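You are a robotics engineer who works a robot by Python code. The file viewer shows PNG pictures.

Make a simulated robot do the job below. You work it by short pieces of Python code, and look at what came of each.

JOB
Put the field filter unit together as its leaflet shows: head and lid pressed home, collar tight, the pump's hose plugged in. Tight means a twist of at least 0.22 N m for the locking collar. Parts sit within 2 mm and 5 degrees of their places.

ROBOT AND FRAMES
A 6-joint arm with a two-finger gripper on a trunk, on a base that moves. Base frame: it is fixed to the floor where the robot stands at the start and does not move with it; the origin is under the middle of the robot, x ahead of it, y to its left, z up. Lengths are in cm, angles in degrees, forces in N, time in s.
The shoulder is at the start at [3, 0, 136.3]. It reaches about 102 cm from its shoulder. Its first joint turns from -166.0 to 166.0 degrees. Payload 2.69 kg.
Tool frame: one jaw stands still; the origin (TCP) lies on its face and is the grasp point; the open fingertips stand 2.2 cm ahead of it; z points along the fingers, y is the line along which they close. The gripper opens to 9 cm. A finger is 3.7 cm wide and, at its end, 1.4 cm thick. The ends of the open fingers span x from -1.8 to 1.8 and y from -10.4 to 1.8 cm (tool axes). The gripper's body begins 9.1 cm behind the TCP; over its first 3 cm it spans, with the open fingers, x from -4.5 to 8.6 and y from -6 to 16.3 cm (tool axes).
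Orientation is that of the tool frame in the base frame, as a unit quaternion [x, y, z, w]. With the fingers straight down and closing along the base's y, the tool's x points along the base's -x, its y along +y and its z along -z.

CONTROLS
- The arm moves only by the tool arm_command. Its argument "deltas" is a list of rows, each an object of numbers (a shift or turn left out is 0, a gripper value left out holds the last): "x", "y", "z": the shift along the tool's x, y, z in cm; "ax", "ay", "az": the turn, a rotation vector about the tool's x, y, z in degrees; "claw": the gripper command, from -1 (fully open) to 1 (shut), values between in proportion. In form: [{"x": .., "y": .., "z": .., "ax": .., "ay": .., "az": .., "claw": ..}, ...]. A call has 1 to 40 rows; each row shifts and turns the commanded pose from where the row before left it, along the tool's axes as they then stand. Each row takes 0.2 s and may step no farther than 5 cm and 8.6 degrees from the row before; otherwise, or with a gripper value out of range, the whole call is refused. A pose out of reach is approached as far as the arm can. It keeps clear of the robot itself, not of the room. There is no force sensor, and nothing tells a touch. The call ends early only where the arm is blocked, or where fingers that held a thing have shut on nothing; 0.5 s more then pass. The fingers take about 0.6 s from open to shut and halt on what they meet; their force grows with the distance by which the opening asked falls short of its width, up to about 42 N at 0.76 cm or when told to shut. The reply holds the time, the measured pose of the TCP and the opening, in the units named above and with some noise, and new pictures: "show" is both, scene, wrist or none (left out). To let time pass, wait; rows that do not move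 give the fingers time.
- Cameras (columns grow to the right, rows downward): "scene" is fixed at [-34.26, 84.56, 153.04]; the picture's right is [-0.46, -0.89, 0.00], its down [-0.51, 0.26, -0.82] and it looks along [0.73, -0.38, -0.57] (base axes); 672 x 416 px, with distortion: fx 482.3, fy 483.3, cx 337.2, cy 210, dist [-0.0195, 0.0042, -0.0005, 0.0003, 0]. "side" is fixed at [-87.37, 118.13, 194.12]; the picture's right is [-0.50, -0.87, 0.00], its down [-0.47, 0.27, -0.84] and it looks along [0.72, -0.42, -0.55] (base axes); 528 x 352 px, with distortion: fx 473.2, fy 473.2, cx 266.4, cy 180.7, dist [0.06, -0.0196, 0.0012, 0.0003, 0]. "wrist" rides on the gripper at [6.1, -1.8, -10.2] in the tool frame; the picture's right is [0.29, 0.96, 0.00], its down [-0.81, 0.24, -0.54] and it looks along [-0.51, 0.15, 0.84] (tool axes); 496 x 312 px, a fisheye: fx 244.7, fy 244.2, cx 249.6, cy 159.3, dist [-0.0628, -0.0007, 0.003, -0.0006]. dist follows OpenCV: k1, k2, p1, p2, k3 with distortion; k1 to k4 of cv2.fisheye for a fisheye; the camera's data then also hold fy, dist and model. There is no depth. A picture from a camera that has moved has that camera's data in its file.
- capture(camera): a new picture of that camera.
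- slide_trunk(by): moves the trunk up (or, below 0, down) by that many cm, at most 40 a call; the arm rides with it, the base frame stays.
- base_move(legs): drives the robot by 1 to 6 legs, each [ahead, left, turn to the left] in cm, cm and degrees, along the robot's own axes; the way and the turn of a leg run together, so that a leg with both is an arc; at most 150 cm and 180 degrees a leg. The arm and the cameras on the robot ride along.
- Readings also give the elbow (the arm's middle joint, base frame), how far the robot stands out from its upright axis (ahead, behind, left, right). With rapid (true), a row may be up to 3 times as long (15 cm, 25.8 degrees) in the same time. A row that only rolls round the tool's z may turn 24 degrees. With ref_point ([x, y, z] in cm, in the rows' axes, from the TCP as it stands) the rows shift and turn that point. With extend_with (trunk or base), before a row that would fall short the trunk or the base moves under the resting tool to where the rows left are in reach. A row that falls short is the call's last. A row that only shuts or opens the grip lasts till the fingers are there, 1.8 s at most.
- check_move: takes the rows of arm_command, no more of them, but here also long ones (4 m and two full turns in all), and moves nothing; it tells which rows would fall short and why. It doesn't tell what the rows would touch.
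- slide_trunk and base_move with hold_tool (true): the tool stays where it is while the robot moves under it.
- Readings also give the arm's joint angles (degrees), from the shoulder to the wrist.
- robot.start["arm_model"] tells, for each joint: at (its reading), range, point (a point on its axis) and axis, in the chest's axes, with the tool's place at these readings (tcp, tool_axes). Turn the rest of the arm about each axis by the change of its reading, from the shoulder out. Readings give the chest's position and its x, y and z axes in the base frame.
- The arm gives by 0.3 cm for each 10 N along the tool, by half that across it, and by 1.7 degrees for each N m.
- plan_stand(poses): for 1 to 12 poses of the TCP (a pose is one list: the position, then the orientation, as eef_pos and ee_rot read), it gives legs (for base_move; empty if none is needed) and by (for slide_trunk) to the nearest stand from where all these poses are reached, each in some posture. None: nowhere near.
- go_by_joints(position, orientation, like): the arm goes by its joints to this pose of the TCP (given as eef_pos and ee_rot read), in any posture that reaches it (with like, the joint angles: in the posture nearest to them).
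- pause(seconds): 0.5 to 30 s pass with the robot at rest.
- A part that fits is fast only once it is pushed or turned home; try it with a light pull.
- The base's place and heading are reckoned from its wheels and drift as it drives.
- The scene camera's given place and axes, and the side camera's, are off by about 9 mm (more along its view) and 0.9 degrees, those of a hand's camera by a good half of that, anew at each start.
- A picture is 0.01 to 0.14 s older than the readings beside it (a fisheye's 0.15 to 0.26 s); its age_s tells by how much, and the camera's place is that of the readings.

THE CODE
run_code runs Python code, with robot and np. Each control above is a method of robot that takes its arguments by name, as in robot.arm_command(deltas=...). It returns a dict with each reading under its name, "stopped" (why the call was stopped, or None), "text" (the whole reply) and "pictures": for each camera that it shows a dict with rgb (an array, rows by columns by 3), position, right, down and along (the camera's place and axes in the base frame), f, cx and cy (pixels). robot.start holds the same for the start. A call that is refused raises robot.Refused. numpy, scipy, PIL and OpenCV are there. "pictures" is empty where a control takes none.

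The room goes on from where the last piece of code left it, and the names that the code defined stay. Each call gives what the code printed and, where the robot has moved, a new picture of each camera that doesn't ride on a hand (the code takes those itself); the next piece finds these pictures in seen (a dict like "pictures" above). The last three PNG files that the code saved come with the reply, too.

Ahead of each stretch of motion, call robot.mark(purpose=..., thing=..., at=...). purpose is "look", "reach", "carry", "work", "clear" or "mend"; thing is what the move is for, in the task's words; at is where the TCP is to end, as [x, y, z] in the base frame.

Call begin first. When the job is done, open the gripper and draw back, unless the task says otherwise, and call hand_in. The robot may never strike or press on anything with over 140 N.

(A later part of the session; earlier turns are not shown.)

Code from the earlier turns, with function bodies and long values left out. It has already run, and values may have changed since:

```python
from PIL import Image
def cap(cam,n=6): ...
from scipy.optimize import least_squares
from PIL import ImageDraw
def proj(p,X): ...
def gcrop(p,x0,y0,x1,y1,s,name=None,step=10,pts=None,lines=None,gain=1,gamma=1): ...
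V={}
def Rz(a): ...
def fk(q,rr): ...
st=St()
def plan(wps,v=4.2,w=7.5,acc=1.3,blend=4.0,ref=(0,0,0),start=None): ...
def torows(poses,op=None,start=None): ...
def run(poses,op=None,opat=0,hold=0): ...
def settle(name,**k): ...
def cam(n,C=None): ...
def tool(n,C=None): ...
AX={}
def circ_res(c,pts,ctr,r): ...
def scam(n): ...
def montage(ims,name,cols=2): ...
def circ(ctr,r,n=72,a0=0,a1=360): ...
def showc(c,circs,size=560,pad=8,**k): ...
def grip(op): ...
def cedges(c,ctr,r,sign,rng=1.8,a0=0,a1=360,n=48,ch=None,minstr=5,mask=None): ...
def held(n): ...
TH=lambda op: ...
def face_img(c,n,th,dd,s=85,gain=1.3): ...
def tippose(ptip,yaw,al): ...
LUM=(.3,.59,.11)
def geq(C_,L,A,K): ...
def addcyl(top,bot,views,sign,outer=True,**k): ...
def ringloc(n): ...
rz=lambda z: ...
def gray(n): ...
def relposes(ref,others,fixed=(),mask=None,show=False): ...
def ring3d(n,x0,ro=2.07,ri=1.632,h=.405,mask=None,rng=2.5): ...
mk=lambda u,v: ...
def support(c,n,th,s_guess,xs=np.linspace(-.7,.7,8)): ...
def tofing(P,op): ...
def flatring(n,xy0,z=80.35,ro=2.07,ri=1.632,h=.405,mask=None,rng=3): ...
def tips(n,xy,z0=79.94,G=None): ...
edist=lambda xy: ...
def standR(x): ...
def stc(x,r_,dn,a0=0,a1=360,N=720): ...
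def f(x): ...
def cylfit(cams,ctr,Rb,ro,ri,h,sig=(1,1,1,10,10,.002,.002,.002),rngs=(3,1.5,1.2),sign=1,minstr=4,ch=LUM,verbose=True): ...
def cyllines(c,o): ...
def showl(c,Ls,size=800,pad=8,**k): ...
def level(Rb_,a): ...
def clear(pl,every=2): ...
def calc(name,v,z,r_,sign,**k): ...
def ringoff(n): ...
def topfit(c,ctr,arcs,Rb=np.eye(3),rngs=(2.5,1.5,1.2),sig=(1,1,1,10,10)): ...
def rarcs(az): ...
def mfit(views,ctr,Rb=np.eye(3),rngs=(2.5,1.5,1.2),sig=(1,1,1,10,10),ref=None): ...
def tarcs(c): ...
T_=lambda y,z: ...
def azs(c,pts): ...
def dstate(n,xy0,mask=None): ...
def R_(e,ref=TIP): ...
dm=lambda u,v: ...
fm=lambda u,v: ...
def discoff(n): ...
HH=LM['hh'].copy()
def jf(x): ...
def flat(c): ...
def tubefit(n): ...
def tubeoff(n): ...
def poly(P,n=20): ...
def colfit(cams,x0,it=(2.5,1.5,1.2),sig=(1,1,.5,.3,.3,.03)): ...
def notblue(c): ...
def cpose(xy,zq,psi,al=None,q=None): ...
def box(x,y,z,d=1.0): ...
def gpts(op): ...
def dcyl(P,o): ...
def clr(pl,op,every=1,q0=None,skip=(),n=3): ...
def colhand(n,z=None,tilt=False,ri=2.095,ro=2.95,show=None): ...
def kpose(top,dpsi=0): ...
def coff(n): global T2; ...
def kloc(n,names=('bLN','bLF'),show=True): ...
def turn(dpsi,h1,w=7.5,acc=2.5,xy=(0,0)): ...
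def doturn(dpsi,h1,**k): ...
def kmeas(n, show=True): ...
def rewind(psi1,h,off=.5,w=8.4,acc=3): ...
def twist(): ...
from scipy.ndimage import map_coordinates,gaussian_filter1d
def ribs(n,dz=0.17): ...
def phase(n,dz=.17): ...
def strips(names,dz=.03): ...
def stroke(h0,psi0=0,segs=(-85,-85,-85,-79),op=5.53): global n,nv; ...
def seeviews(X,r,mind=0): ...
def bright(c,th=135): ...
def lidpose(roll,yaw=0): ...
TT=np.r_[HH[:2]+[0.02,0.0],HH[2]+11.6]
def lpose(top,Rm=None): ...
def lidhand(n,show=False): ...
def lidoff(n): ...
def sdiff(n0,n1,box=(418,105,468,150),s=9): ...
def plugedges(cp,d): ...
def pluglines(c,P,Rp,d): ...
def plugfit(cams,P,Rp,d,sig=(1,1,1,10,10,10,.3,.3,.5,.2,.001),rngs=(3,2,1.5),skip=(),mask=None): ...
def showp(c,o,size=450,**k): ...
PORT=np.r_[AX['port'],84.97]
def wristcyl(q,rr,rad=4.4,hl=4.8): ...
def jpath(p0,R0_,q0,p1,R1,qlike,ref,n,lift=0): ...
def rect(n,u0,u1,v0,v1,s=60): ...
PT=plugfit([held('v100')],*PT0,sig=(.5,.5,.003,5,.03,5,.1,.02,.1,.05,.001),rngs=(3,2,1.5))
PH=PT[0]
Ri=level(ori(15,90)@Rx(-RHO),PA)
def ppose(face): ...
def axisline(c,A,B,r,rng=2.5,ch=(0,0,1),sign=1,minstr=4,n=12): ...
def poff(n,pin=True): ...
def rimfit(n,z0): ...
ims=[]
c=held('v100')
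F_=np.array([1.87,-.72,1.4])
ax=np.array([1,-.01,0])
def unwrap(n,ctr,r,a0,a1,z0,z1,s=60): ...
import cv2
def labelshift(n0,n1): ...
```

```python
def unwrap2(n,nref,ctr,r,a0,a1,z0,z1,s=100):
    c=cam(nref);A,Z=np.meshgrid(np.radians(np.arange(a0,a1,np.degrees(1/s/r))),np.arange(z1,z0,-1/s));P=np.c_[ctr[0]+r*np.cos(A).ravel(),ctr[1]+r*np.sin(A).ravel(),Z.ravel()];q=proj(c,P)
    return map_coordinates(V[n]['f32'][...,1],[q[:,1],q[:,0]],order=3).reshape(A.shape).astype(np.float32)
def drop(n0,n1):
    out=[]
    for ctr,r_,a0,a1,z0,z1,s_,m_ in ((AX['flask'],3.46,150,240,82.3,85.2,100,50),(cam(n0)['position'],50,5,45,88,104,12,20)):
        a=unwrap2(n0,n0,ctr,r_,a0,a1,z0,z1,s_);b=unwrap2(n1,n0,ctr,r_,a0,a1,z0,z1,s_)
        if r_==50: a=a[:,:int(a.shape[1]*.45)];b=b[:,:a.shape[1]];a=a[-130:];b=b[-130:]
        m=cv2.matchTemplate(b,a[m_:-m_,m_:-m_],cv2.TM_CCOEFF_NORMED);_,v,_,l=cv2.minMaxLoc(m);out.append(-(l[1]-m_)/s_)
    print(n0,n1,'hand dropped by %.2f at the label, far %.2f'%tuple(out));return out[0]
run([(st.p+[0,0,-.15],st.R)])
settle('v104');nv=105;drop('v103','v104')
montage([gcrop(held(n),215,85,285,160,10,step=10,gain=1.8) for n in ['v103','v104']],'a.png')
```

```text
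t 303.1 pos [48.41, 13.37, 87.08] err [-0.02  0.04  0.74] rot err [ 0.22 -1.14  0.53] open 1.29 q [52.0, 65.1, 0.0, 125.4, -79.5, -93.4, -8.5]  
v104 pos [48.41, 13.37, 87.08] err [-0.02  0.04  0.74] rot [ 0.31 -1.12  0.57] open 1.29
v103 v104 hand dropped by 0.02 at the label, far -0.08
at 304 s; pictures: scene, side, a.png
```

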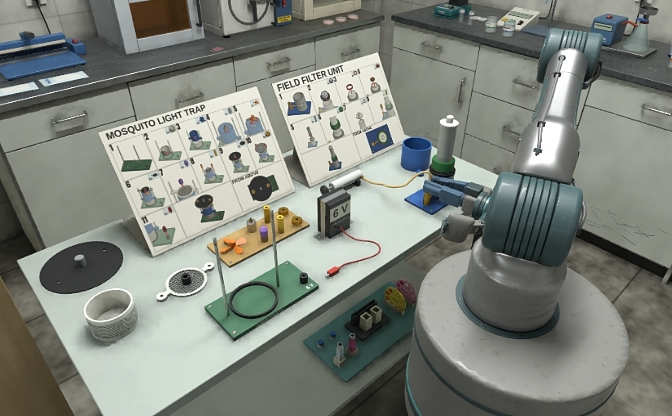

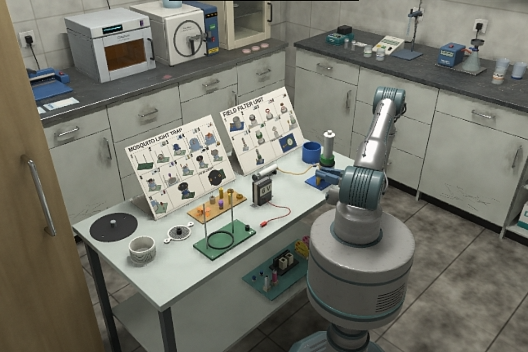

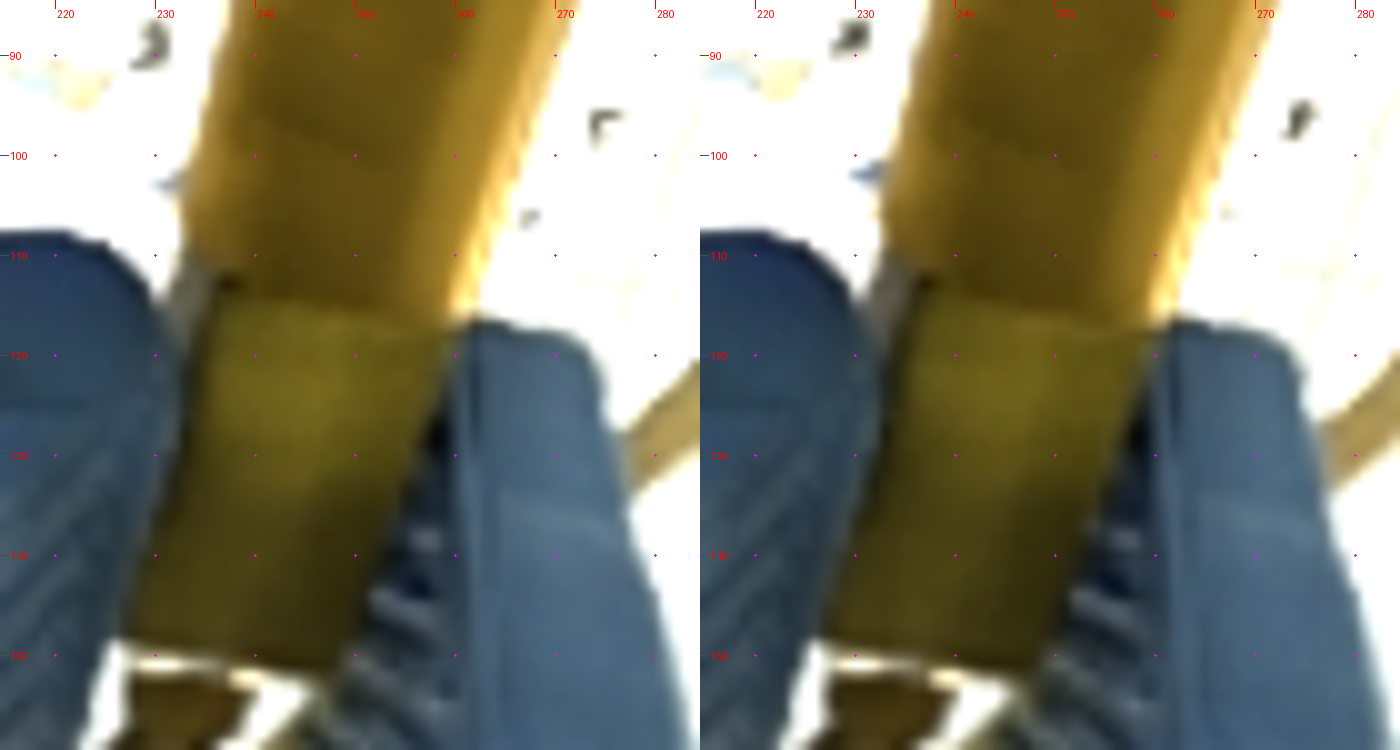

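```python
run(plan([(np.r_[st.p[:2]+[0,.03],87.02],st.R)],v=.3,acc=.15))
settle('v105');nv=106;drop('v104','v105')
montage([gcrop(held(n),215,85,285,160,10,step=10,gain=1.8) for n in ['v104','v105']],'a.png')
```

```text
t 304.7 pos [48.45, 13.38, 87.1] err [0.02 0.02 0.08] rot err [ 0.05 -0.43  0.37] open 1.29 q [52.1, 64.4, 0.0, 126.0, -79.4, -92.7, -8.4]  
v105 pos [48.45, 13.38, 87.1] err [0.02 0.02 0.08] rot [ 0.1  -0.3   0.48] open 1.29
v104 v105 hand dropped by -0.03 at the label, far 0.50
at 305 s; pictures: scene, side, a.png
```

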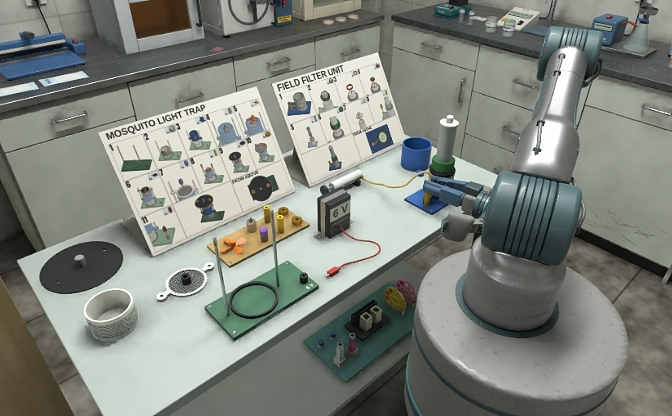

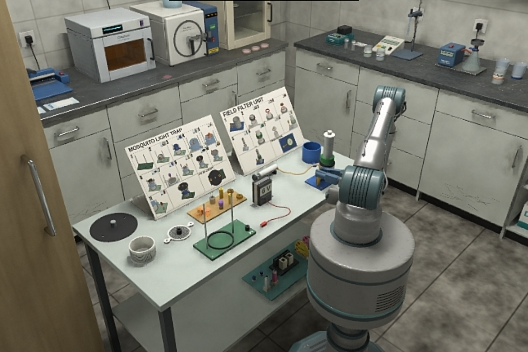

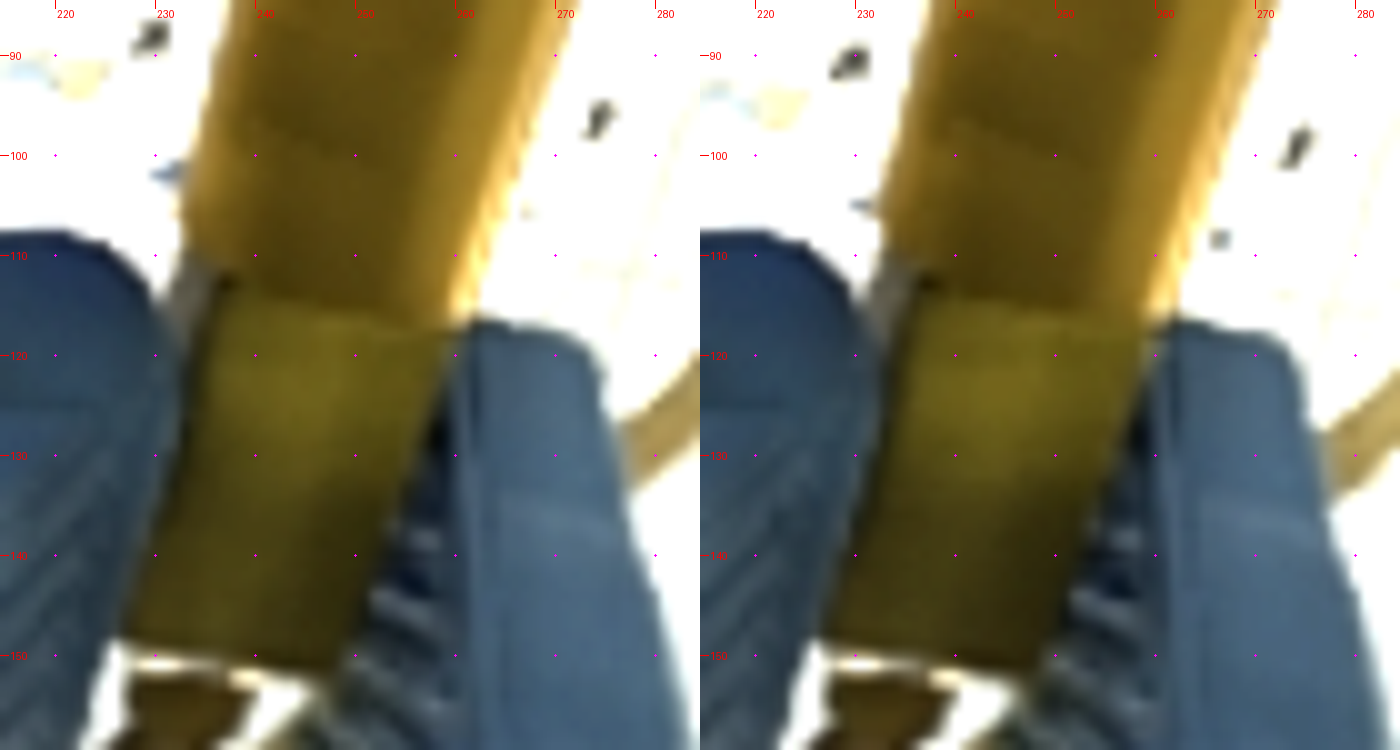

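```python
run([(st.p+[0,0,.06],st.R)])
settle('v106');d_=drop('v105','v106');nv=107
if d_>-.035:
    robot.mark(purpose='clear',thing='hose plug',at=[43.5,11.5,93.0])
    grip(1.75);settle('v107');drop('v106','v107');nv=108
montage([gcrop(held('v%d'%k),215,85,285,160,6.6,step=10,gain=1.8) for k in range(105,nv)],'a.png',3)
```

```text
t 305.5 pos [48.45, 13.38, 87.1] err [0.02 0.02 0.02] rot err [ 0.11 -0.33  0.47] open 1.29 q [52.1, 64.4, 0.0, 126.0, -79.4, -92.6, -8.3]  
v106 pos [48.45, 13.38, 87.11] err [0.02 0.02 0.03] rot [ 0.16 -0.23  0.52] open 1.29
v105 v106 hand dropped by 0.01 at the label, far 0.00
t 306.8 pos [48.34, 13.28, 87.12] err [-0.09 -0.08  0.04] rot err [ 0.35 -0.28  0.71] open 1.78 q [52.2, 64.3, 0.0, 126.0, -79.6, -92.5, -7.9]  
v107 pos [48.35, 13.27, 87.13] err [-0.08 -0.09  0.05] rot [ 0.42 -0.16  0.67] open 1.78
v106 v107 hand dropped by -0.10 at the label, far 0.00
at 307 s; pictures: scene, side, a.png
```

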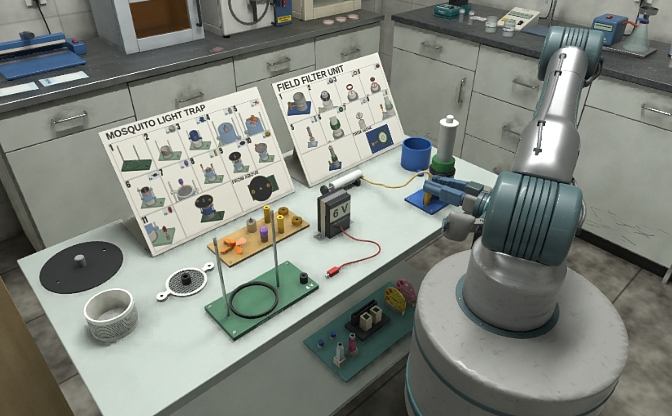

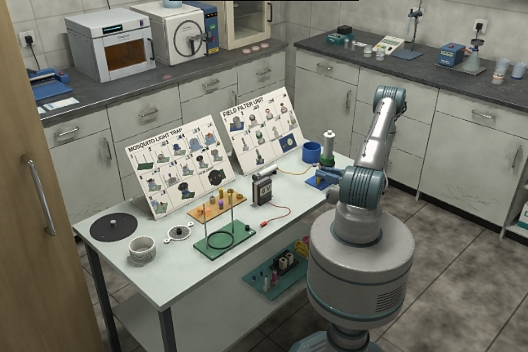

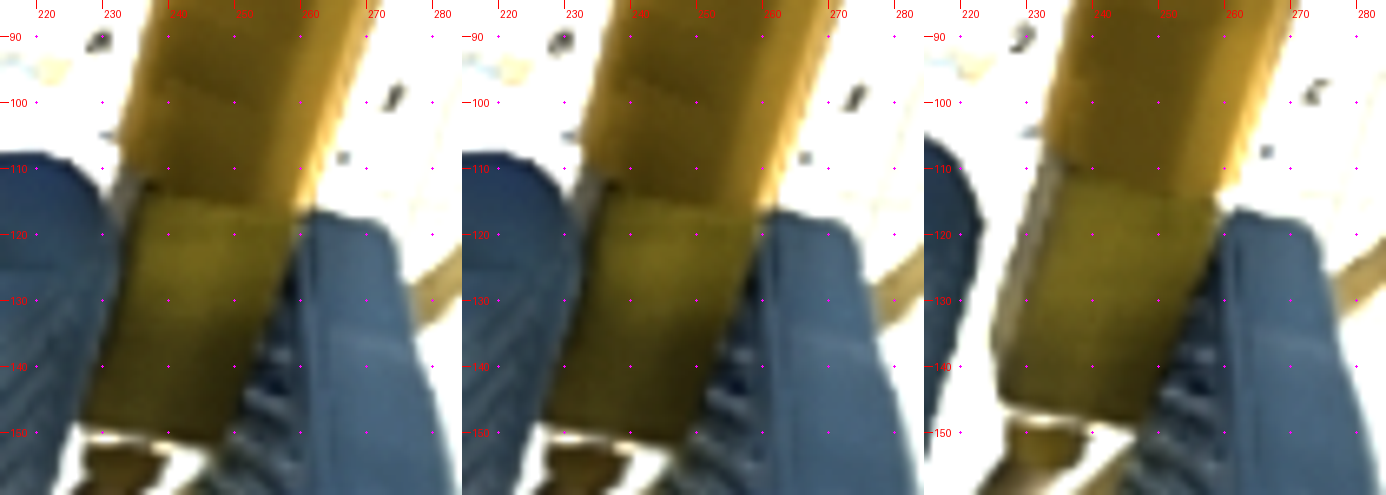

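```python
zt=st.R[:,2].copy();yt=st.R[:,1].copy()
pl=[(st.p+yt*.17-zt*.1,st.R),(st.p+yt*.2-zt*.8,st.R)]
end=st.p-zt*8+yt*.2+[0,0,4.4]
pl+=plan([(st.p+yt*.25-zt*3.5+[0,0,.3],st.R),(end,st.R)],start=pl[-1],v=2.5,acc=1.3,blend=1.2)
for p_,Rm in pl:print(np.round(p_,1))
ck=robot.check_move(deltas=torows(pl))['text'];print(ck);clr(pl[-3:],8.0,n=3)
assert 'every row' in ck
robot.mark(purpose='clear',thing='hose plug',at=[round(float(x),1) for x in end])
run(pl,op=8.0,opat=len(pl)-2,hold=2)
settle('v108');c=cam('v108')
Image.fromarray(c['rgb']).rotate(180).resize((1240,780),Image.BICUBIC).save('a.png')
q=proj(c,PORT)[0].astype(int)
montage([gcrop(c,q[0]-22,q[1]-25,q[0]+22,q[1]+45,12,step=0,gain=1.3).rotate(180),gcrop(scam('v108'),405,105,470,220,7.3,step=0)],'b.png')
```

```text
[48.3 13.5 87.1]
[47.6 13.2 87.1]
[47.1 12.9 87.2]
[45.6 12.2 87.4]
[44.1 11.4 88.5]
[42.7 10.7 89.9]
[41.6 10.1 91. ]
[41.2  9.9 91.5]
every row is in reach
0 [42.7 10.7 89.9] [ 62.  60. 130. -88. -90.  -7.]  [(1.0, 'body', 'table'), (2.4, 'wrist', 'table'), (2.7, 'mov', 'flask')]
1 [41.6 10.1 91. ] [ 64.  58. 131. -90. -90.  -7.]  [(2.1, 'body', 'table'), (3.5, 'wrist', 'table'), (4.0, 'mov', 'flask')]
2 [41.2  9.9 91.5] [ 65.  58. 131. -91. -90.  -6.]  [(2.6, 'body', 'table'), (3.9, 'wrist', 'table'), (4.5, 'mov', 'flask')]
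t 309.4 pos [40.92, 9.81, 91.5] err [-0.28 -0.1   0.05] rot err [ 0.01 -0.27  0.22] open 7.95 q [65.3, 57.4, 0.0, 131.5, -92.0, -90.2, -7.0]  
v108 pos [40.92, 9.81, 91.5] err [-0.28 -0.1   0.05] rot [-0.03 -0.27  0.29] open 7.95
at 310 s; pictures: scene, side, a.png, b.png
```

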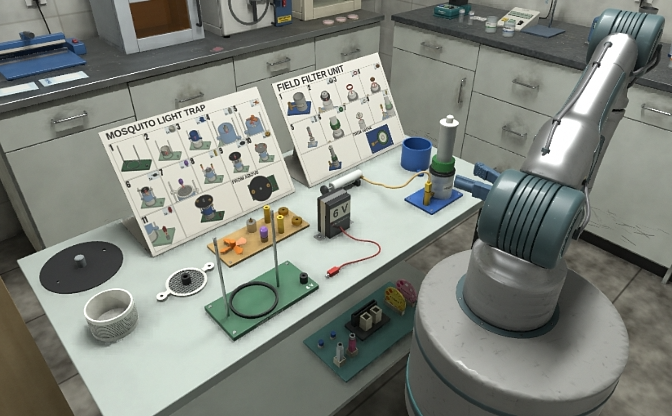

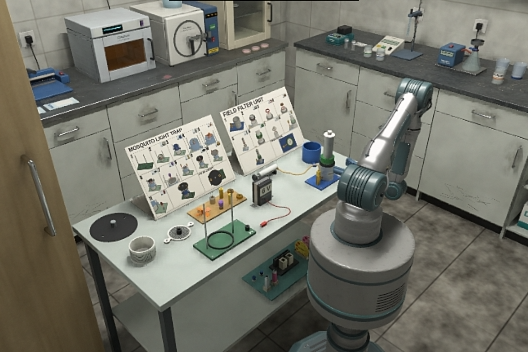

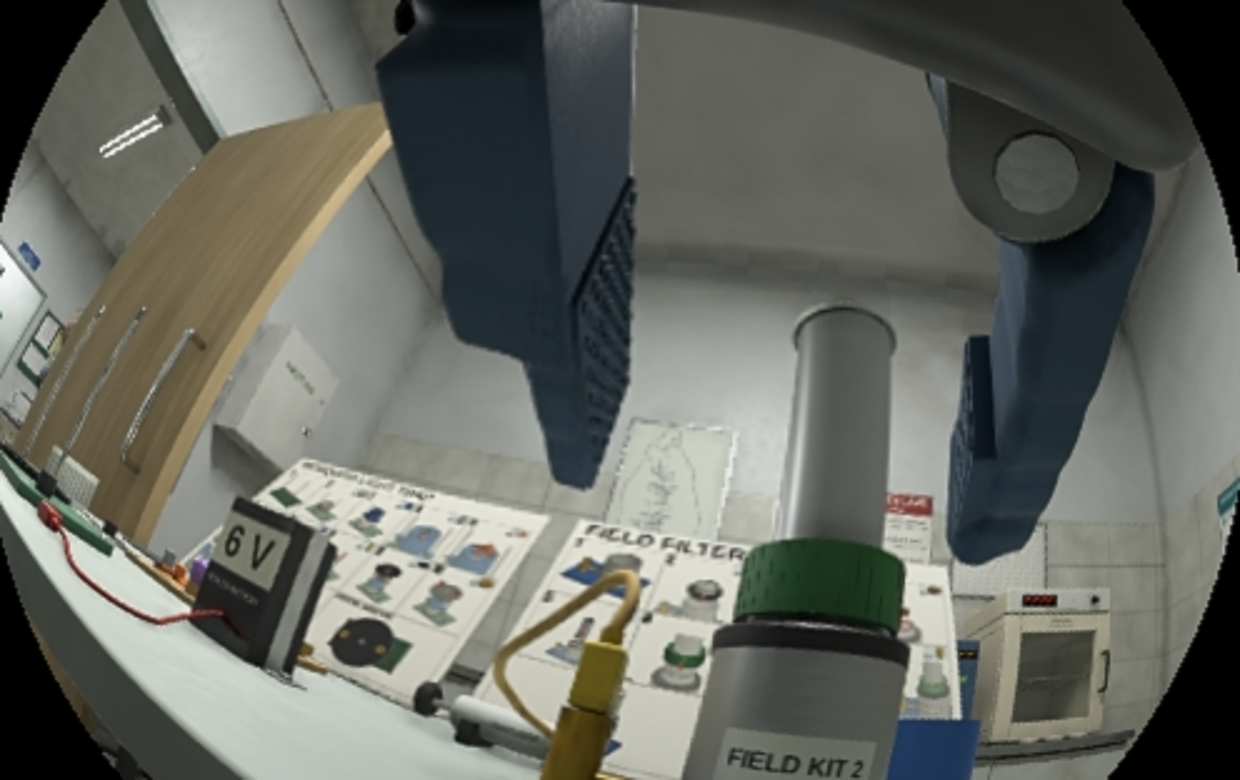

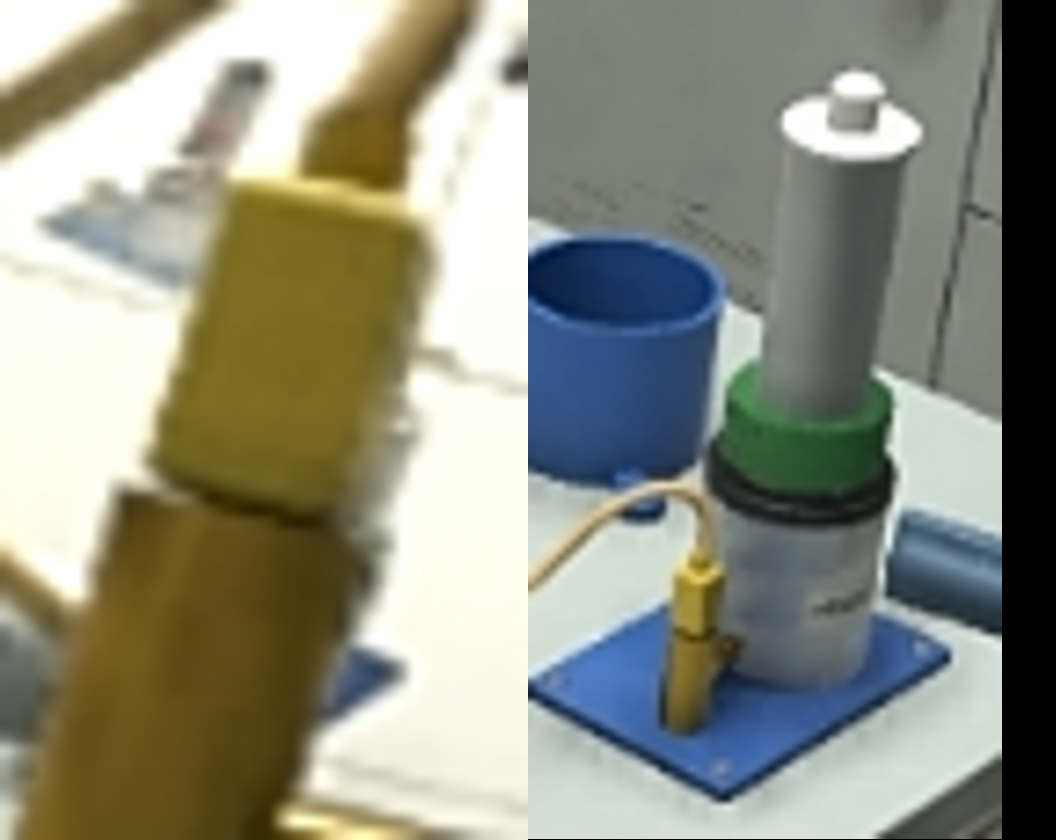

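```python
Rw=Ri@PT[1]
o=plugfit([cam('v108')],PORT+[0,0,.1],Rw,[1.25,1.23,2.26,.36,.3],sig=(.1,.1,.5,10,3,3,.01,.01,.05,.001,.001),rngs=(2,1.5),skip=('pin1','pin-1'))
print('port top',rimfit('v108',85.0),'axis tilt',np.round(np.degrees(o[1][:2,0]),1),'heading',np.degrees(np.arctan2(o[1][1,2],o[1][0,2]))+180)
U=Image.fromarray(np.clip(unwrap('v108',PORT,.75,130,280,84,88,150)*1.5,0,255).astype(np.uint8))
s=scam('v108');montage([U,showc(s,[(TT+[0,0,.3],2.33),(TT+[0,0,1.85],.8),(HH+[0,0,1.4],2.95),(HH+[0,0,-1.4],3.46)],size=700,step=0)]+sdiff('v98','v108',(435,108,465,135),12)[2:],'a.png',3)
a=robot.start['pictures']['scene']['rgb'];b=s['rgb']
Image.fromarray(np.vstack([a[120:380,10:510],b[120:380,10:510]])).resize((1100,1144),Image.BICUBIC).save('b.png')
```

```text
P [49.89 13.45 85.26] rot [-9.3 14.  -1.6] dims [1.3  1.23 2.26 0.36 0.3 ] rms 0.23 67 sd [0.11 0.06 0.05 1.29 0.96 0.77]
port top [np.float64(85.04), np.float64(85.23), np.float64(85.11)] axis tilt [12.4  6.3] heading 25.33801262007057
at 310 s; pictures: a.png, b.png
```

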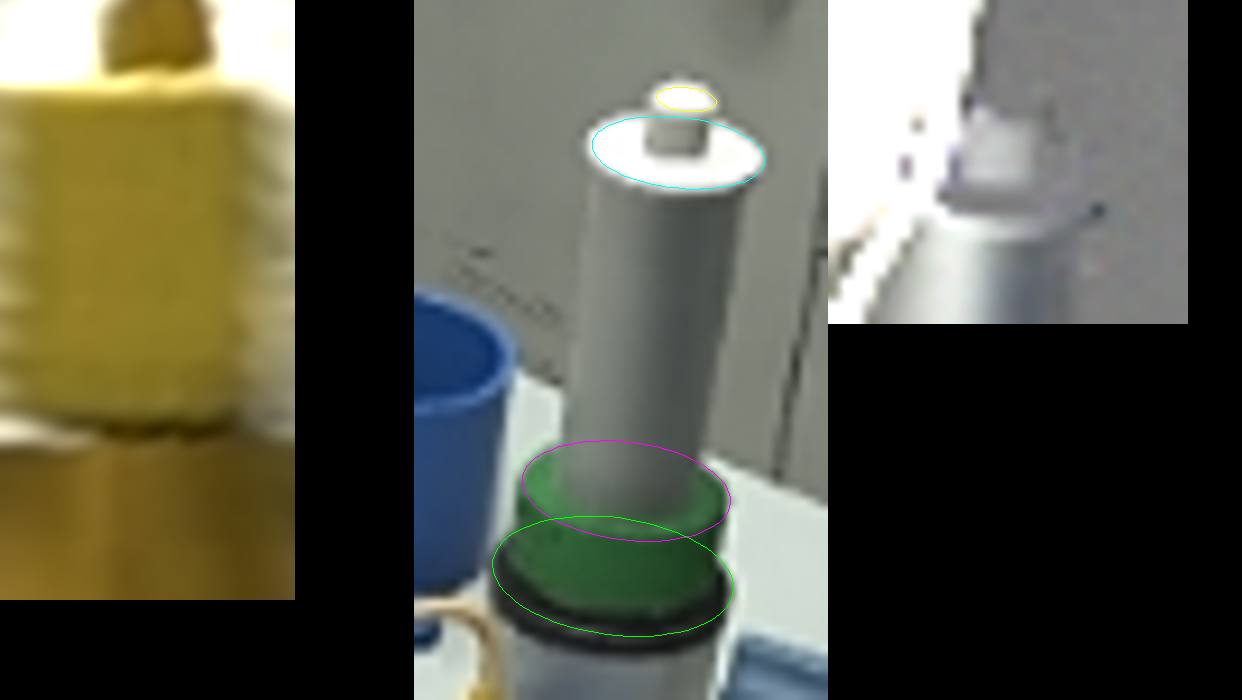

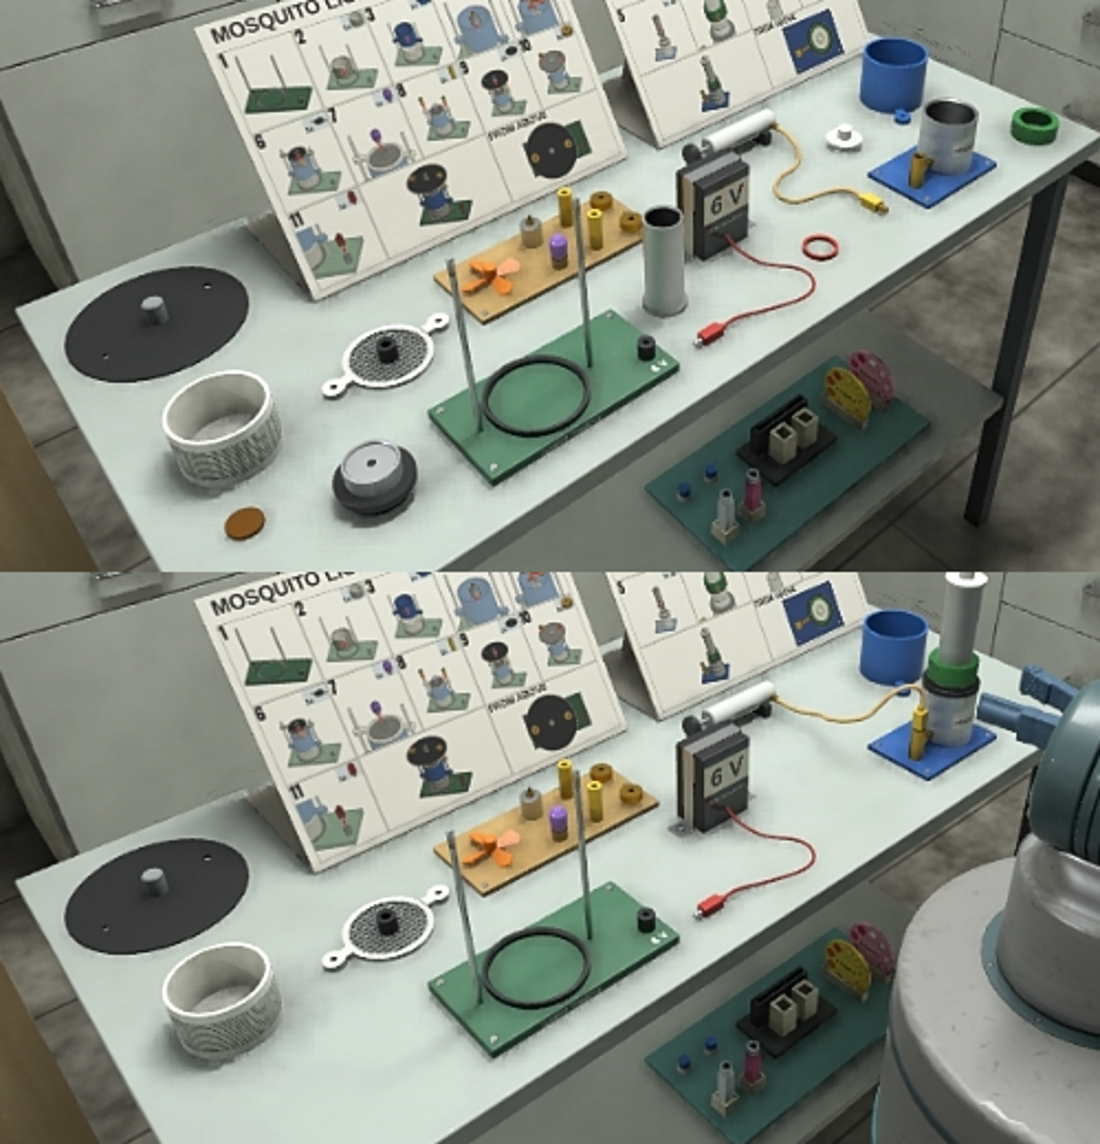

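```python
Ru=Rz(16)@np.array([[0,0,-1],[0,-1,0],[-1,0,0.]]).T
Ru=np.c_[[0,0,-1.],np.cross(-Rz(16)[:,0],[0,0,-1.]),-Rz(16)[:,0]]
up=(PORT+[0,0,.15],Ru,[1.25,1.23,2.3,.36,.3])
ims=[]
for c in (cam('v108'),scam('v108')):
    for m in (up,o): ims.append(showl(c,pluglines(c,*m)+[proj(c,circ(PORT,.9)),proj(c,circ(PORT-[0,0,1.5],.9))],size=600,step=0,gain=1.3,pad=4))
montage(ims,'a.png',4)
# height of the plug's upper near edge above the port's near rim, pressed and now
for n in ['v104','v106','v107','v108']:
    c=cam(n);d=c['position']-PORT;d[2]=0;d/=np.linalg.norm(d);out=[]
    for r_,z0,z1,ch in ((.63,87,87.9,(0,1,0)),(.9,84.7,85.4,(-1,1.1,0))):
        zs=np.arange(z0,z1,.01);q=proj(c,np.array([np.r_[(PORT+d*r_)[:2],z] for z in zs]));g=map_coordinates(c['f32']@np.array(ch,float),[q[:,1],q[:,0]],order=1);out.append(zs[gaussian_filter1d(g,3,order=1).argmax()])
    print(n,np.round(out,2),round(out[0]-out[1],2))
```

```text
v104 [87.29 85.  ] 2.29
v106 [87.34 85.06] 2.28
v107 [87.35 85.16] 2.19
v108 [87.39 85.17] 2.22
at 310 s; pictures: a.png
```

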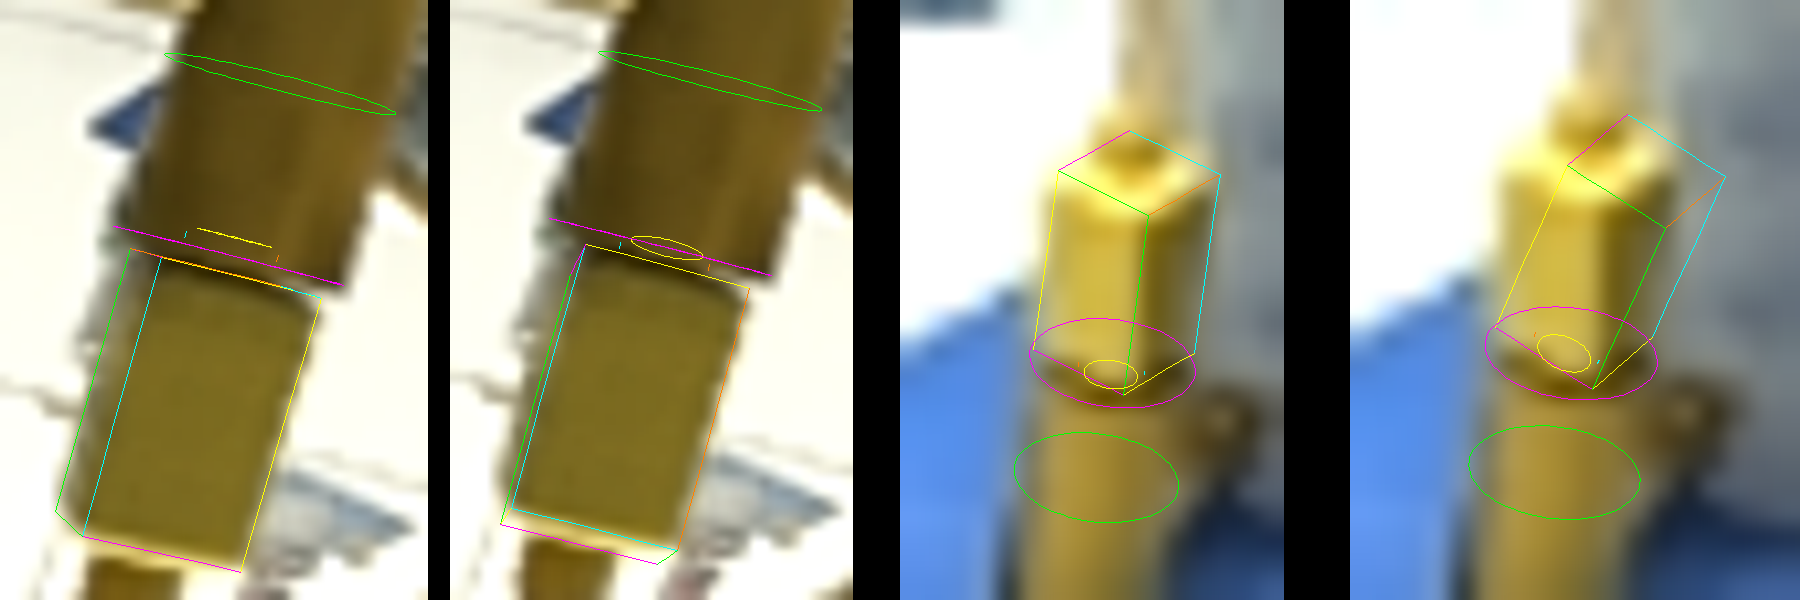

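```python
V['v108']['S']=cap('scene',30);s=scam('v108')
v=PORT-s['position'];l=np.cross(v,[0,0,1.]);l/=np.linalg.norm(l)
xs=np.arange(-1.8,1.8,.01);zs=np.arange(89,81.5,-.01)
X,Z=np.meshgrid(xs,zs);P=np.c_[PORT[0]+l[0]*X.ravel(),PORT[1]+l[1]*X.ravel(),Z.ravel()];q=proj(s,P)
im=np.stack([map_coordinates(s['f32'][...,k],[q[:,1],q[:,0]],order=3) for k in range(3)],-1).reshape(*X.shape,3)
I=Image.fromarray(np.clip(im*1.2,0,255).astype(np.uint8));d=ImageDraw.Draw(I)
for x in (-.9,0,.9):d.line([(x+1.8)*100,0,(x+1.8)*100,750],fill=(255,0,0))
def edge(z,x0,x1,ch,sg):
    i=int((89-z)*100);g=(im[i-12:i+13]@np.array(ch,float)).mean(0);dg=gaussian_filter1d(g,8,order=1)*sg;m=(xs>x0)&(xs<x1);k=np.where(m)[0][dg[m].argmax()];w=np.clip(dg[k-25:k+26]-.5*dg[k],0,None);return round(float((w*xs[k-25:k+26]).sum()/w.sum()),2)
for z in np.arange(87.2,82,-.3):
    print(round(z,1),'left',edge(z,-1.4,-.4,(0,0,1),-1),'ridge',edge(z,-.3,.5,LUM,-1),'right',edge(z,.4,1.3,LUM,1))
c=cam('v108');v=PORT-c['position'];l2=np.cross(v,[0,0,1.]);l2/=np.linalg.norm(l2)
P=np.c_[PORT[0]+l2[0]*X.ravel(),PORT[1]+l2[1]*X.ravel(),Z.ravel()];q=proj(c,P)
im2=np.stack([map_coordinates(c['f32'][...,k],[q[:,1],q[:,0]],order=3) for k in range(3)],-1).reshape(*X.shape,3)
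J=Image.fromarray(np.clip(im2*1.2,0,255).astype(np.uint8));d=ImageDraw.Draw(J)
for x in (-.9,0,.9):d.line([(x+1.8)*100,0,(x+1.8)*100,750],fill=(255,0,0))
ims=[I,J]
for n in ['v106','v107']:
    c=cam(n);q=proj(c,P);im3=np.stack([map_coordinates(c['f32'][...,k],[q[:,1],q[:,0]],order=3) for k in range(3)],-1).reshape(*X.shape,3);ims.append(Image.fromarray(np.clip(im3*1.6,0,255).astype(np.uint8)))
montage(ims,'a.png',4)
```

```text
87.2 left -0.95 ridge 0.49 right 0.89
86.9 left -0.96 ridge 0.26 right 0.85
86.6 left -0.93 ridge 0.11 right 0.86
86.3 left -0.91 ridge 0.14 right 0.88
86.0 left -0.97 ridge 0.17 right 0.68
85.7 left -1.33 ridge 0.2 right 0.68
85.4 left -1.43 ridge 0.23 right 0.72
85.1 left -0.92 ridge 0.29 right 0.84
84.8 left -0.77 ridge 0.29 right 0.76
84.5 left -0.76 ridge -0.29 right 0.58
code167:9: RuntimeWarning: invalid value encountered in scalar divide
  i=int((89-z)*100);g=(im[i-12:i+13]@np.array(ch,float)).mean(0);dg=gaussian_filter1d(g,8,order=1)*sg;m=(xs>x0)&(xs<x1);k=np.where(m)[0][dg[m].argmax()];w=np.clip(dg[k-25:k+26]-.5*dg[k],0,None);return round(float((w*xs[k-25:k+26]).sum()/w.sum()),2)
84.2 left -0.9 ridge 0.62 right nan
83.9 left -0.91 ridge 0.11 right nan
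83.6 left -0.88 ridge 0.14 right nan
83.3 left -0.84 ridge 0.18 right 0.65
83.0 left -0.86 ridge 0.15 right nan
82.7 left -0.96 ridge 0.14 right 1.38
82.4 left -0.97 ridge 0.14 right 1.3
82.1 left -0.96 ridge 0.16 right 1.41
at 310 s; pictures: a.png
```

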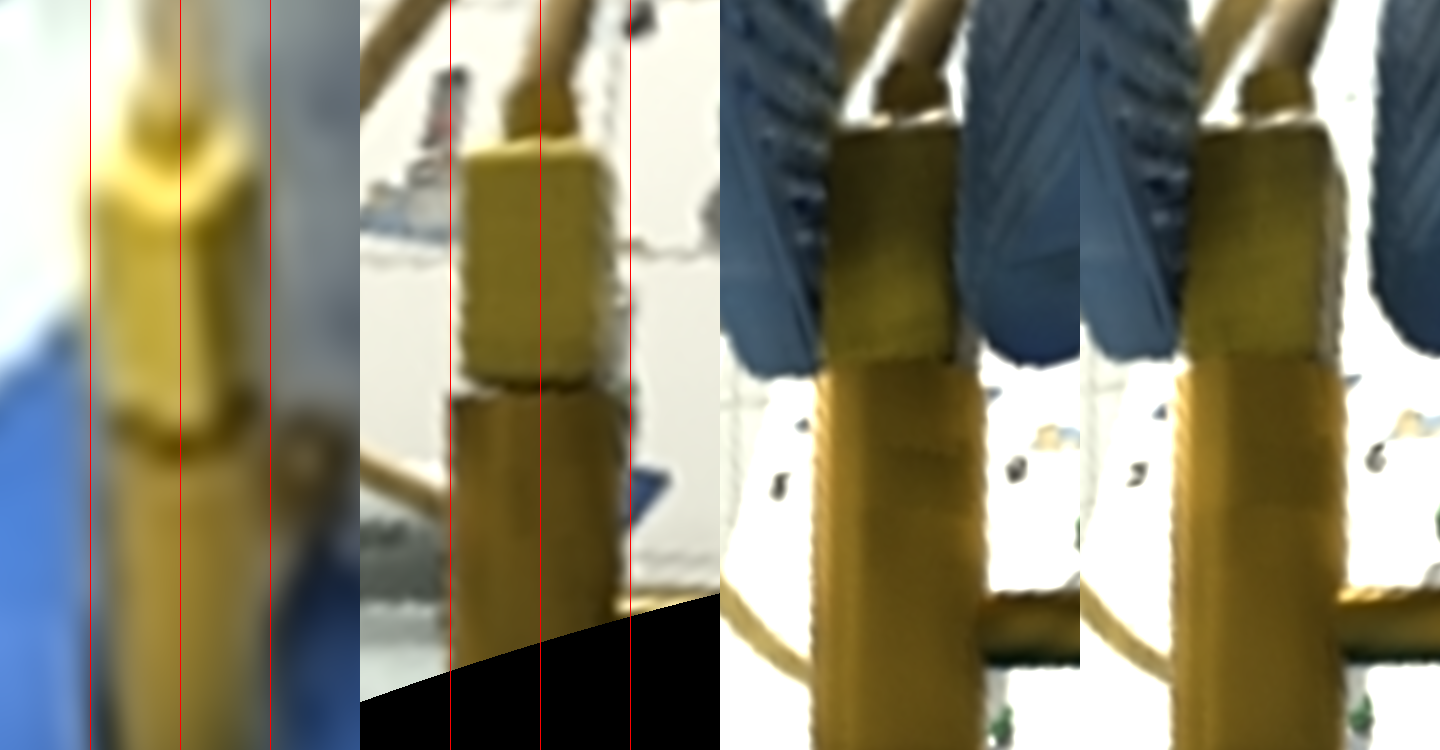

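```python
s=scam('v108');v=PORT-s['position'];l=np.cross(v,[0,0,1.]);l/=np.linalg.norm(l)
P=np.c_[PORT[0]+l[0]*X.ravel(),PORT[1]+l[1]*X.ravel(),Z.ravel()];q=proj(s,P)
def rs2(n): 
    f=scam(n)['f32'];return np.stack([map_coordinates(f[...,k],[q[:,1],q[:,0]],order=3) for k in range(3)],-1).reshape(*X.shape,3)
def cen(im,z0,z1,x0,x1,sg):
    m=(Z>z0)&(Z<z1)&(X>x0)&(X<x1);g=sg*(im@np.array(LUM));w=np.clip(g-(g[m].max()+np.median(g[m]))/2,0,None)*m;return round(float((w*X).sum()/w.sum()),2),round(float((w*Z).sum()/w.sum()),2)
ims=[]
for n in ['v47','v55','v85','v88']:
    a=rs2(n);print(n,'hole',cen(a,84.6,85.4,-.7,.6,-1))
a8=rs2('v108');print('boot',cen(a8,87.2,87.9,-.6,.35,-1),'hose',cen(np.repeat((a8[...,0]-a8[...,2])[...,None],3,2),88.3,88.8,-.7,.5,1),'top face',cen(a8,86.8,87.7,-.7,.7,1))
for a in [rs2('v55'),rs2('v88'),a8]:
    I=Image.fromarray(np.clip(a,0,255).astype(np.uint8));d=ImageDraw.Draw(I)
    for x in (-.9,0,.9):d.line([(x+1.8)*100,0,(x+1.8)*100,750],fill=(255,0,0))
    ims.append(I)
# plug silhouette by difference to the empty background
b=rs2('v55');Y=lambda a:(a[...,0]+a[...,1])/2-a[...,2]
for z in (88.4,88,87.7,87.3,87,86.7,86.4,86.1,85.8,85.5,84.5,84,83.5,83):
    i=int((89-z)*100);y=Y(a8)[i-10:i+11].mean(0);yb=Y(b)[i-10:i+11].mean(0) if z>85.4 else np.full(len(xs),np.median(y[:40]))
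    al=np.clip((y-yb)/(y[140:200].mean()-yb),0,1)*(abs(xs)<1.3);print(z,'centre %.2f width %.2f'%((al*xs).sum()/al.sum(),al.sum()*.01))
montage(ims,'a.png',3)
```

```text
v47 hole (-0.04, 84.89)
v55 hole (-0.04, 84.89)
v85 hole (-0.01, 84.89)
v88 hole (-0.01, 84.93)
boot (0.03, 87.66) hose (-0.09, 88.39) top face (-0.54, 87.38)
88.4 centre -0.07 width 1.03
88 centre -0.09 width 1.18
87.7 centre -0.10 width 1.36
87.3 centre -0.13 width 1.52
87 centre -0.16 width 1.52
86.7 centre -0.19 width 1.52
86.4 centre -0.20 width 1.54
86.1 centre -0.20 width 1.54
85.8 centre -0.19 width 1.49
85.5 centre -0.20 width 1.35
84.5 centre 0.14 width 1.95
84 centre 0.15 width 1.95
83.5 centre 0.13 width 1.89
83 centre 0.10 width 1.79
at 310 s; pictures: a.png
```

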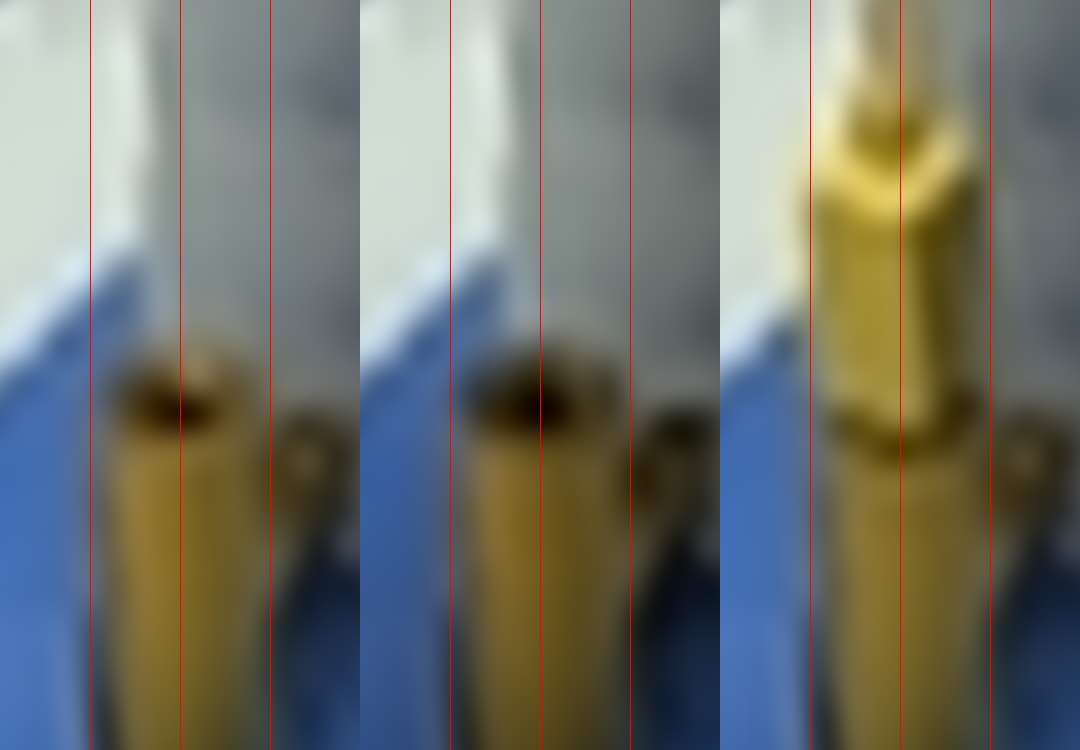

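```python
end=st.p-zt*6.5+[0,0,6]
pl=plan([(end,st.R)],v=3,acc=1.2)
ck=robot.check_move(deltas=torows(pl))['text'];print(ck);clr(pl[-1:],8.9,n=4,skip=('table',))
assert 'every row' in ck
robot.mark(purpose='clear',thing='field filter unit',at=[round(float(x),1) for x in end])
run(pl,op=8.95)
settle('v109')
montage(sdiff('v108','v109',(405,105,470,220),7),'a.png',3)
Image.fromarray(cam('v109')['rgb']).rotate(180).resize((1240,780),Image.BICUBIC).save('b.png')
```

```text
every row is in reach
0 [35.4  7.  97.4] [  75.   48.  134. -102.  -90.    0.]  [(12.5, 'mov', 'boss'), (12.6, 'mov', 'tube'), (13.0, 'fix', 'tube'), (13.1, 'fix', 'boss')]
t 311.5 pos [35.39, 6.8, 97.47] err [-0.02 -0.17  0.05] rot err [ 0.15 -0.15  0.04] open 8.96 q [75.6, 47.6, 0.0, 134.3, -102.3, -90.0, 0.1]  
v109 pos [35.35, 6.74, 97.26] err [-0.06 -0.23 -0.16] rot [ 0.15 -0.21  0.24] open 8.96
at 312 s; pictures: scene, side, a.png, b.png
```

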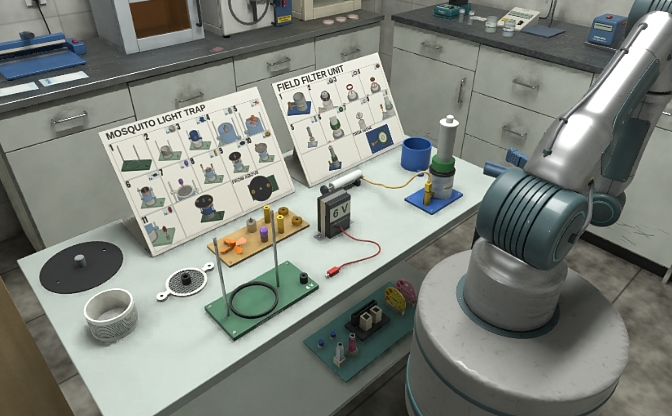

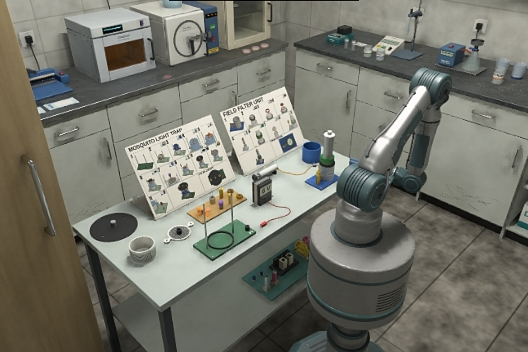

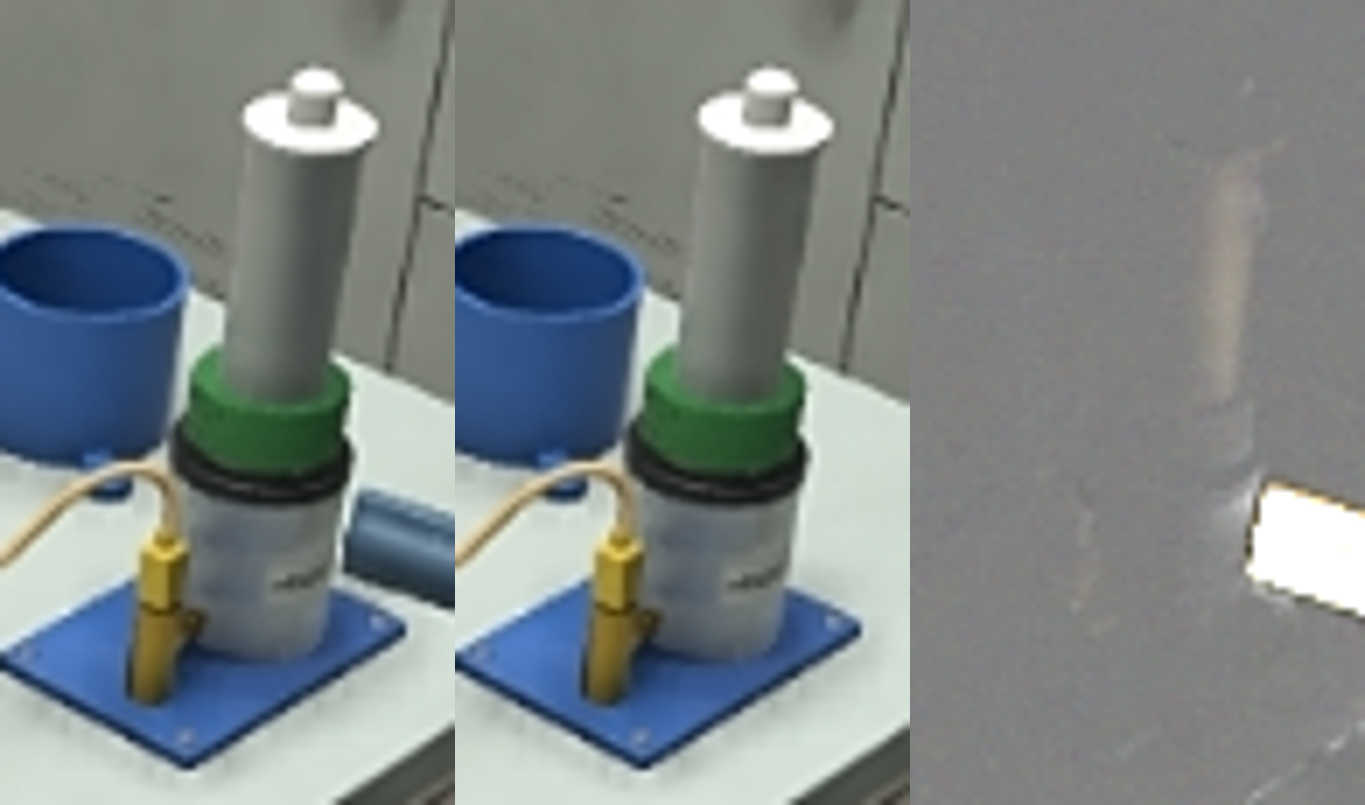

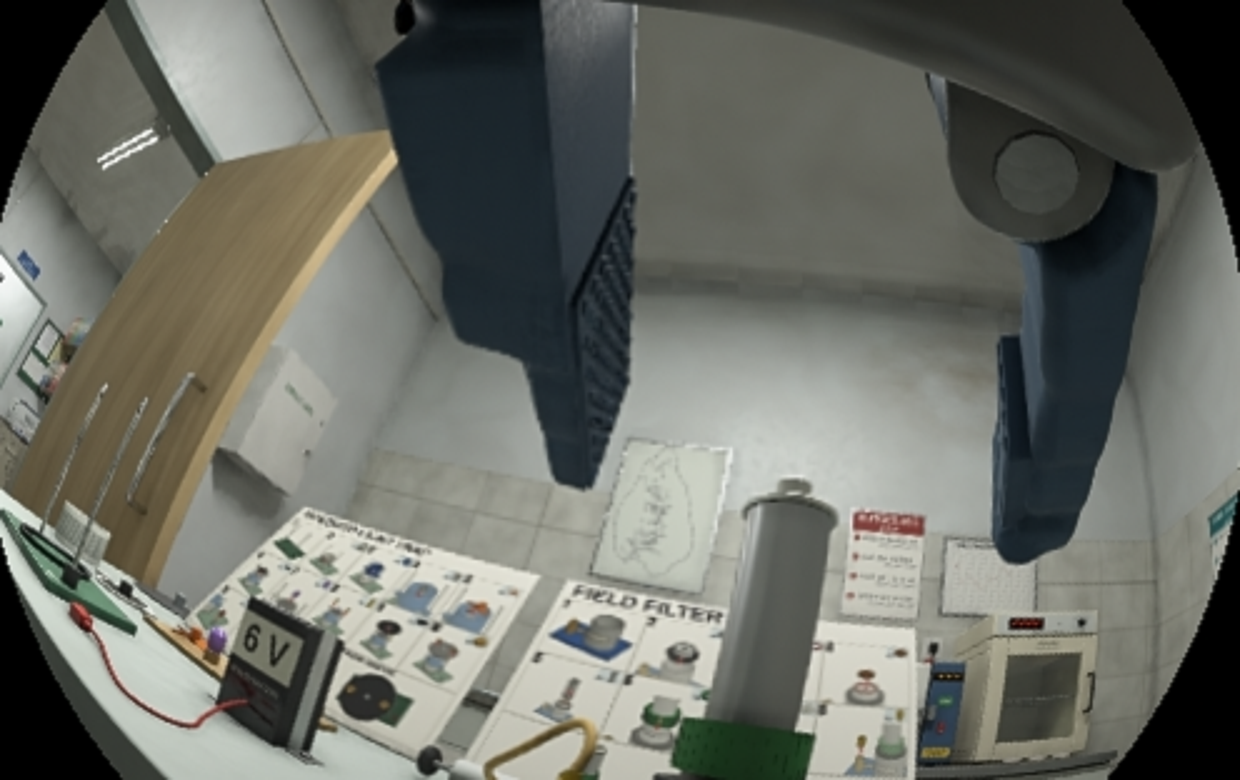

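Request:
hand_in()

```text
Handed in.
```

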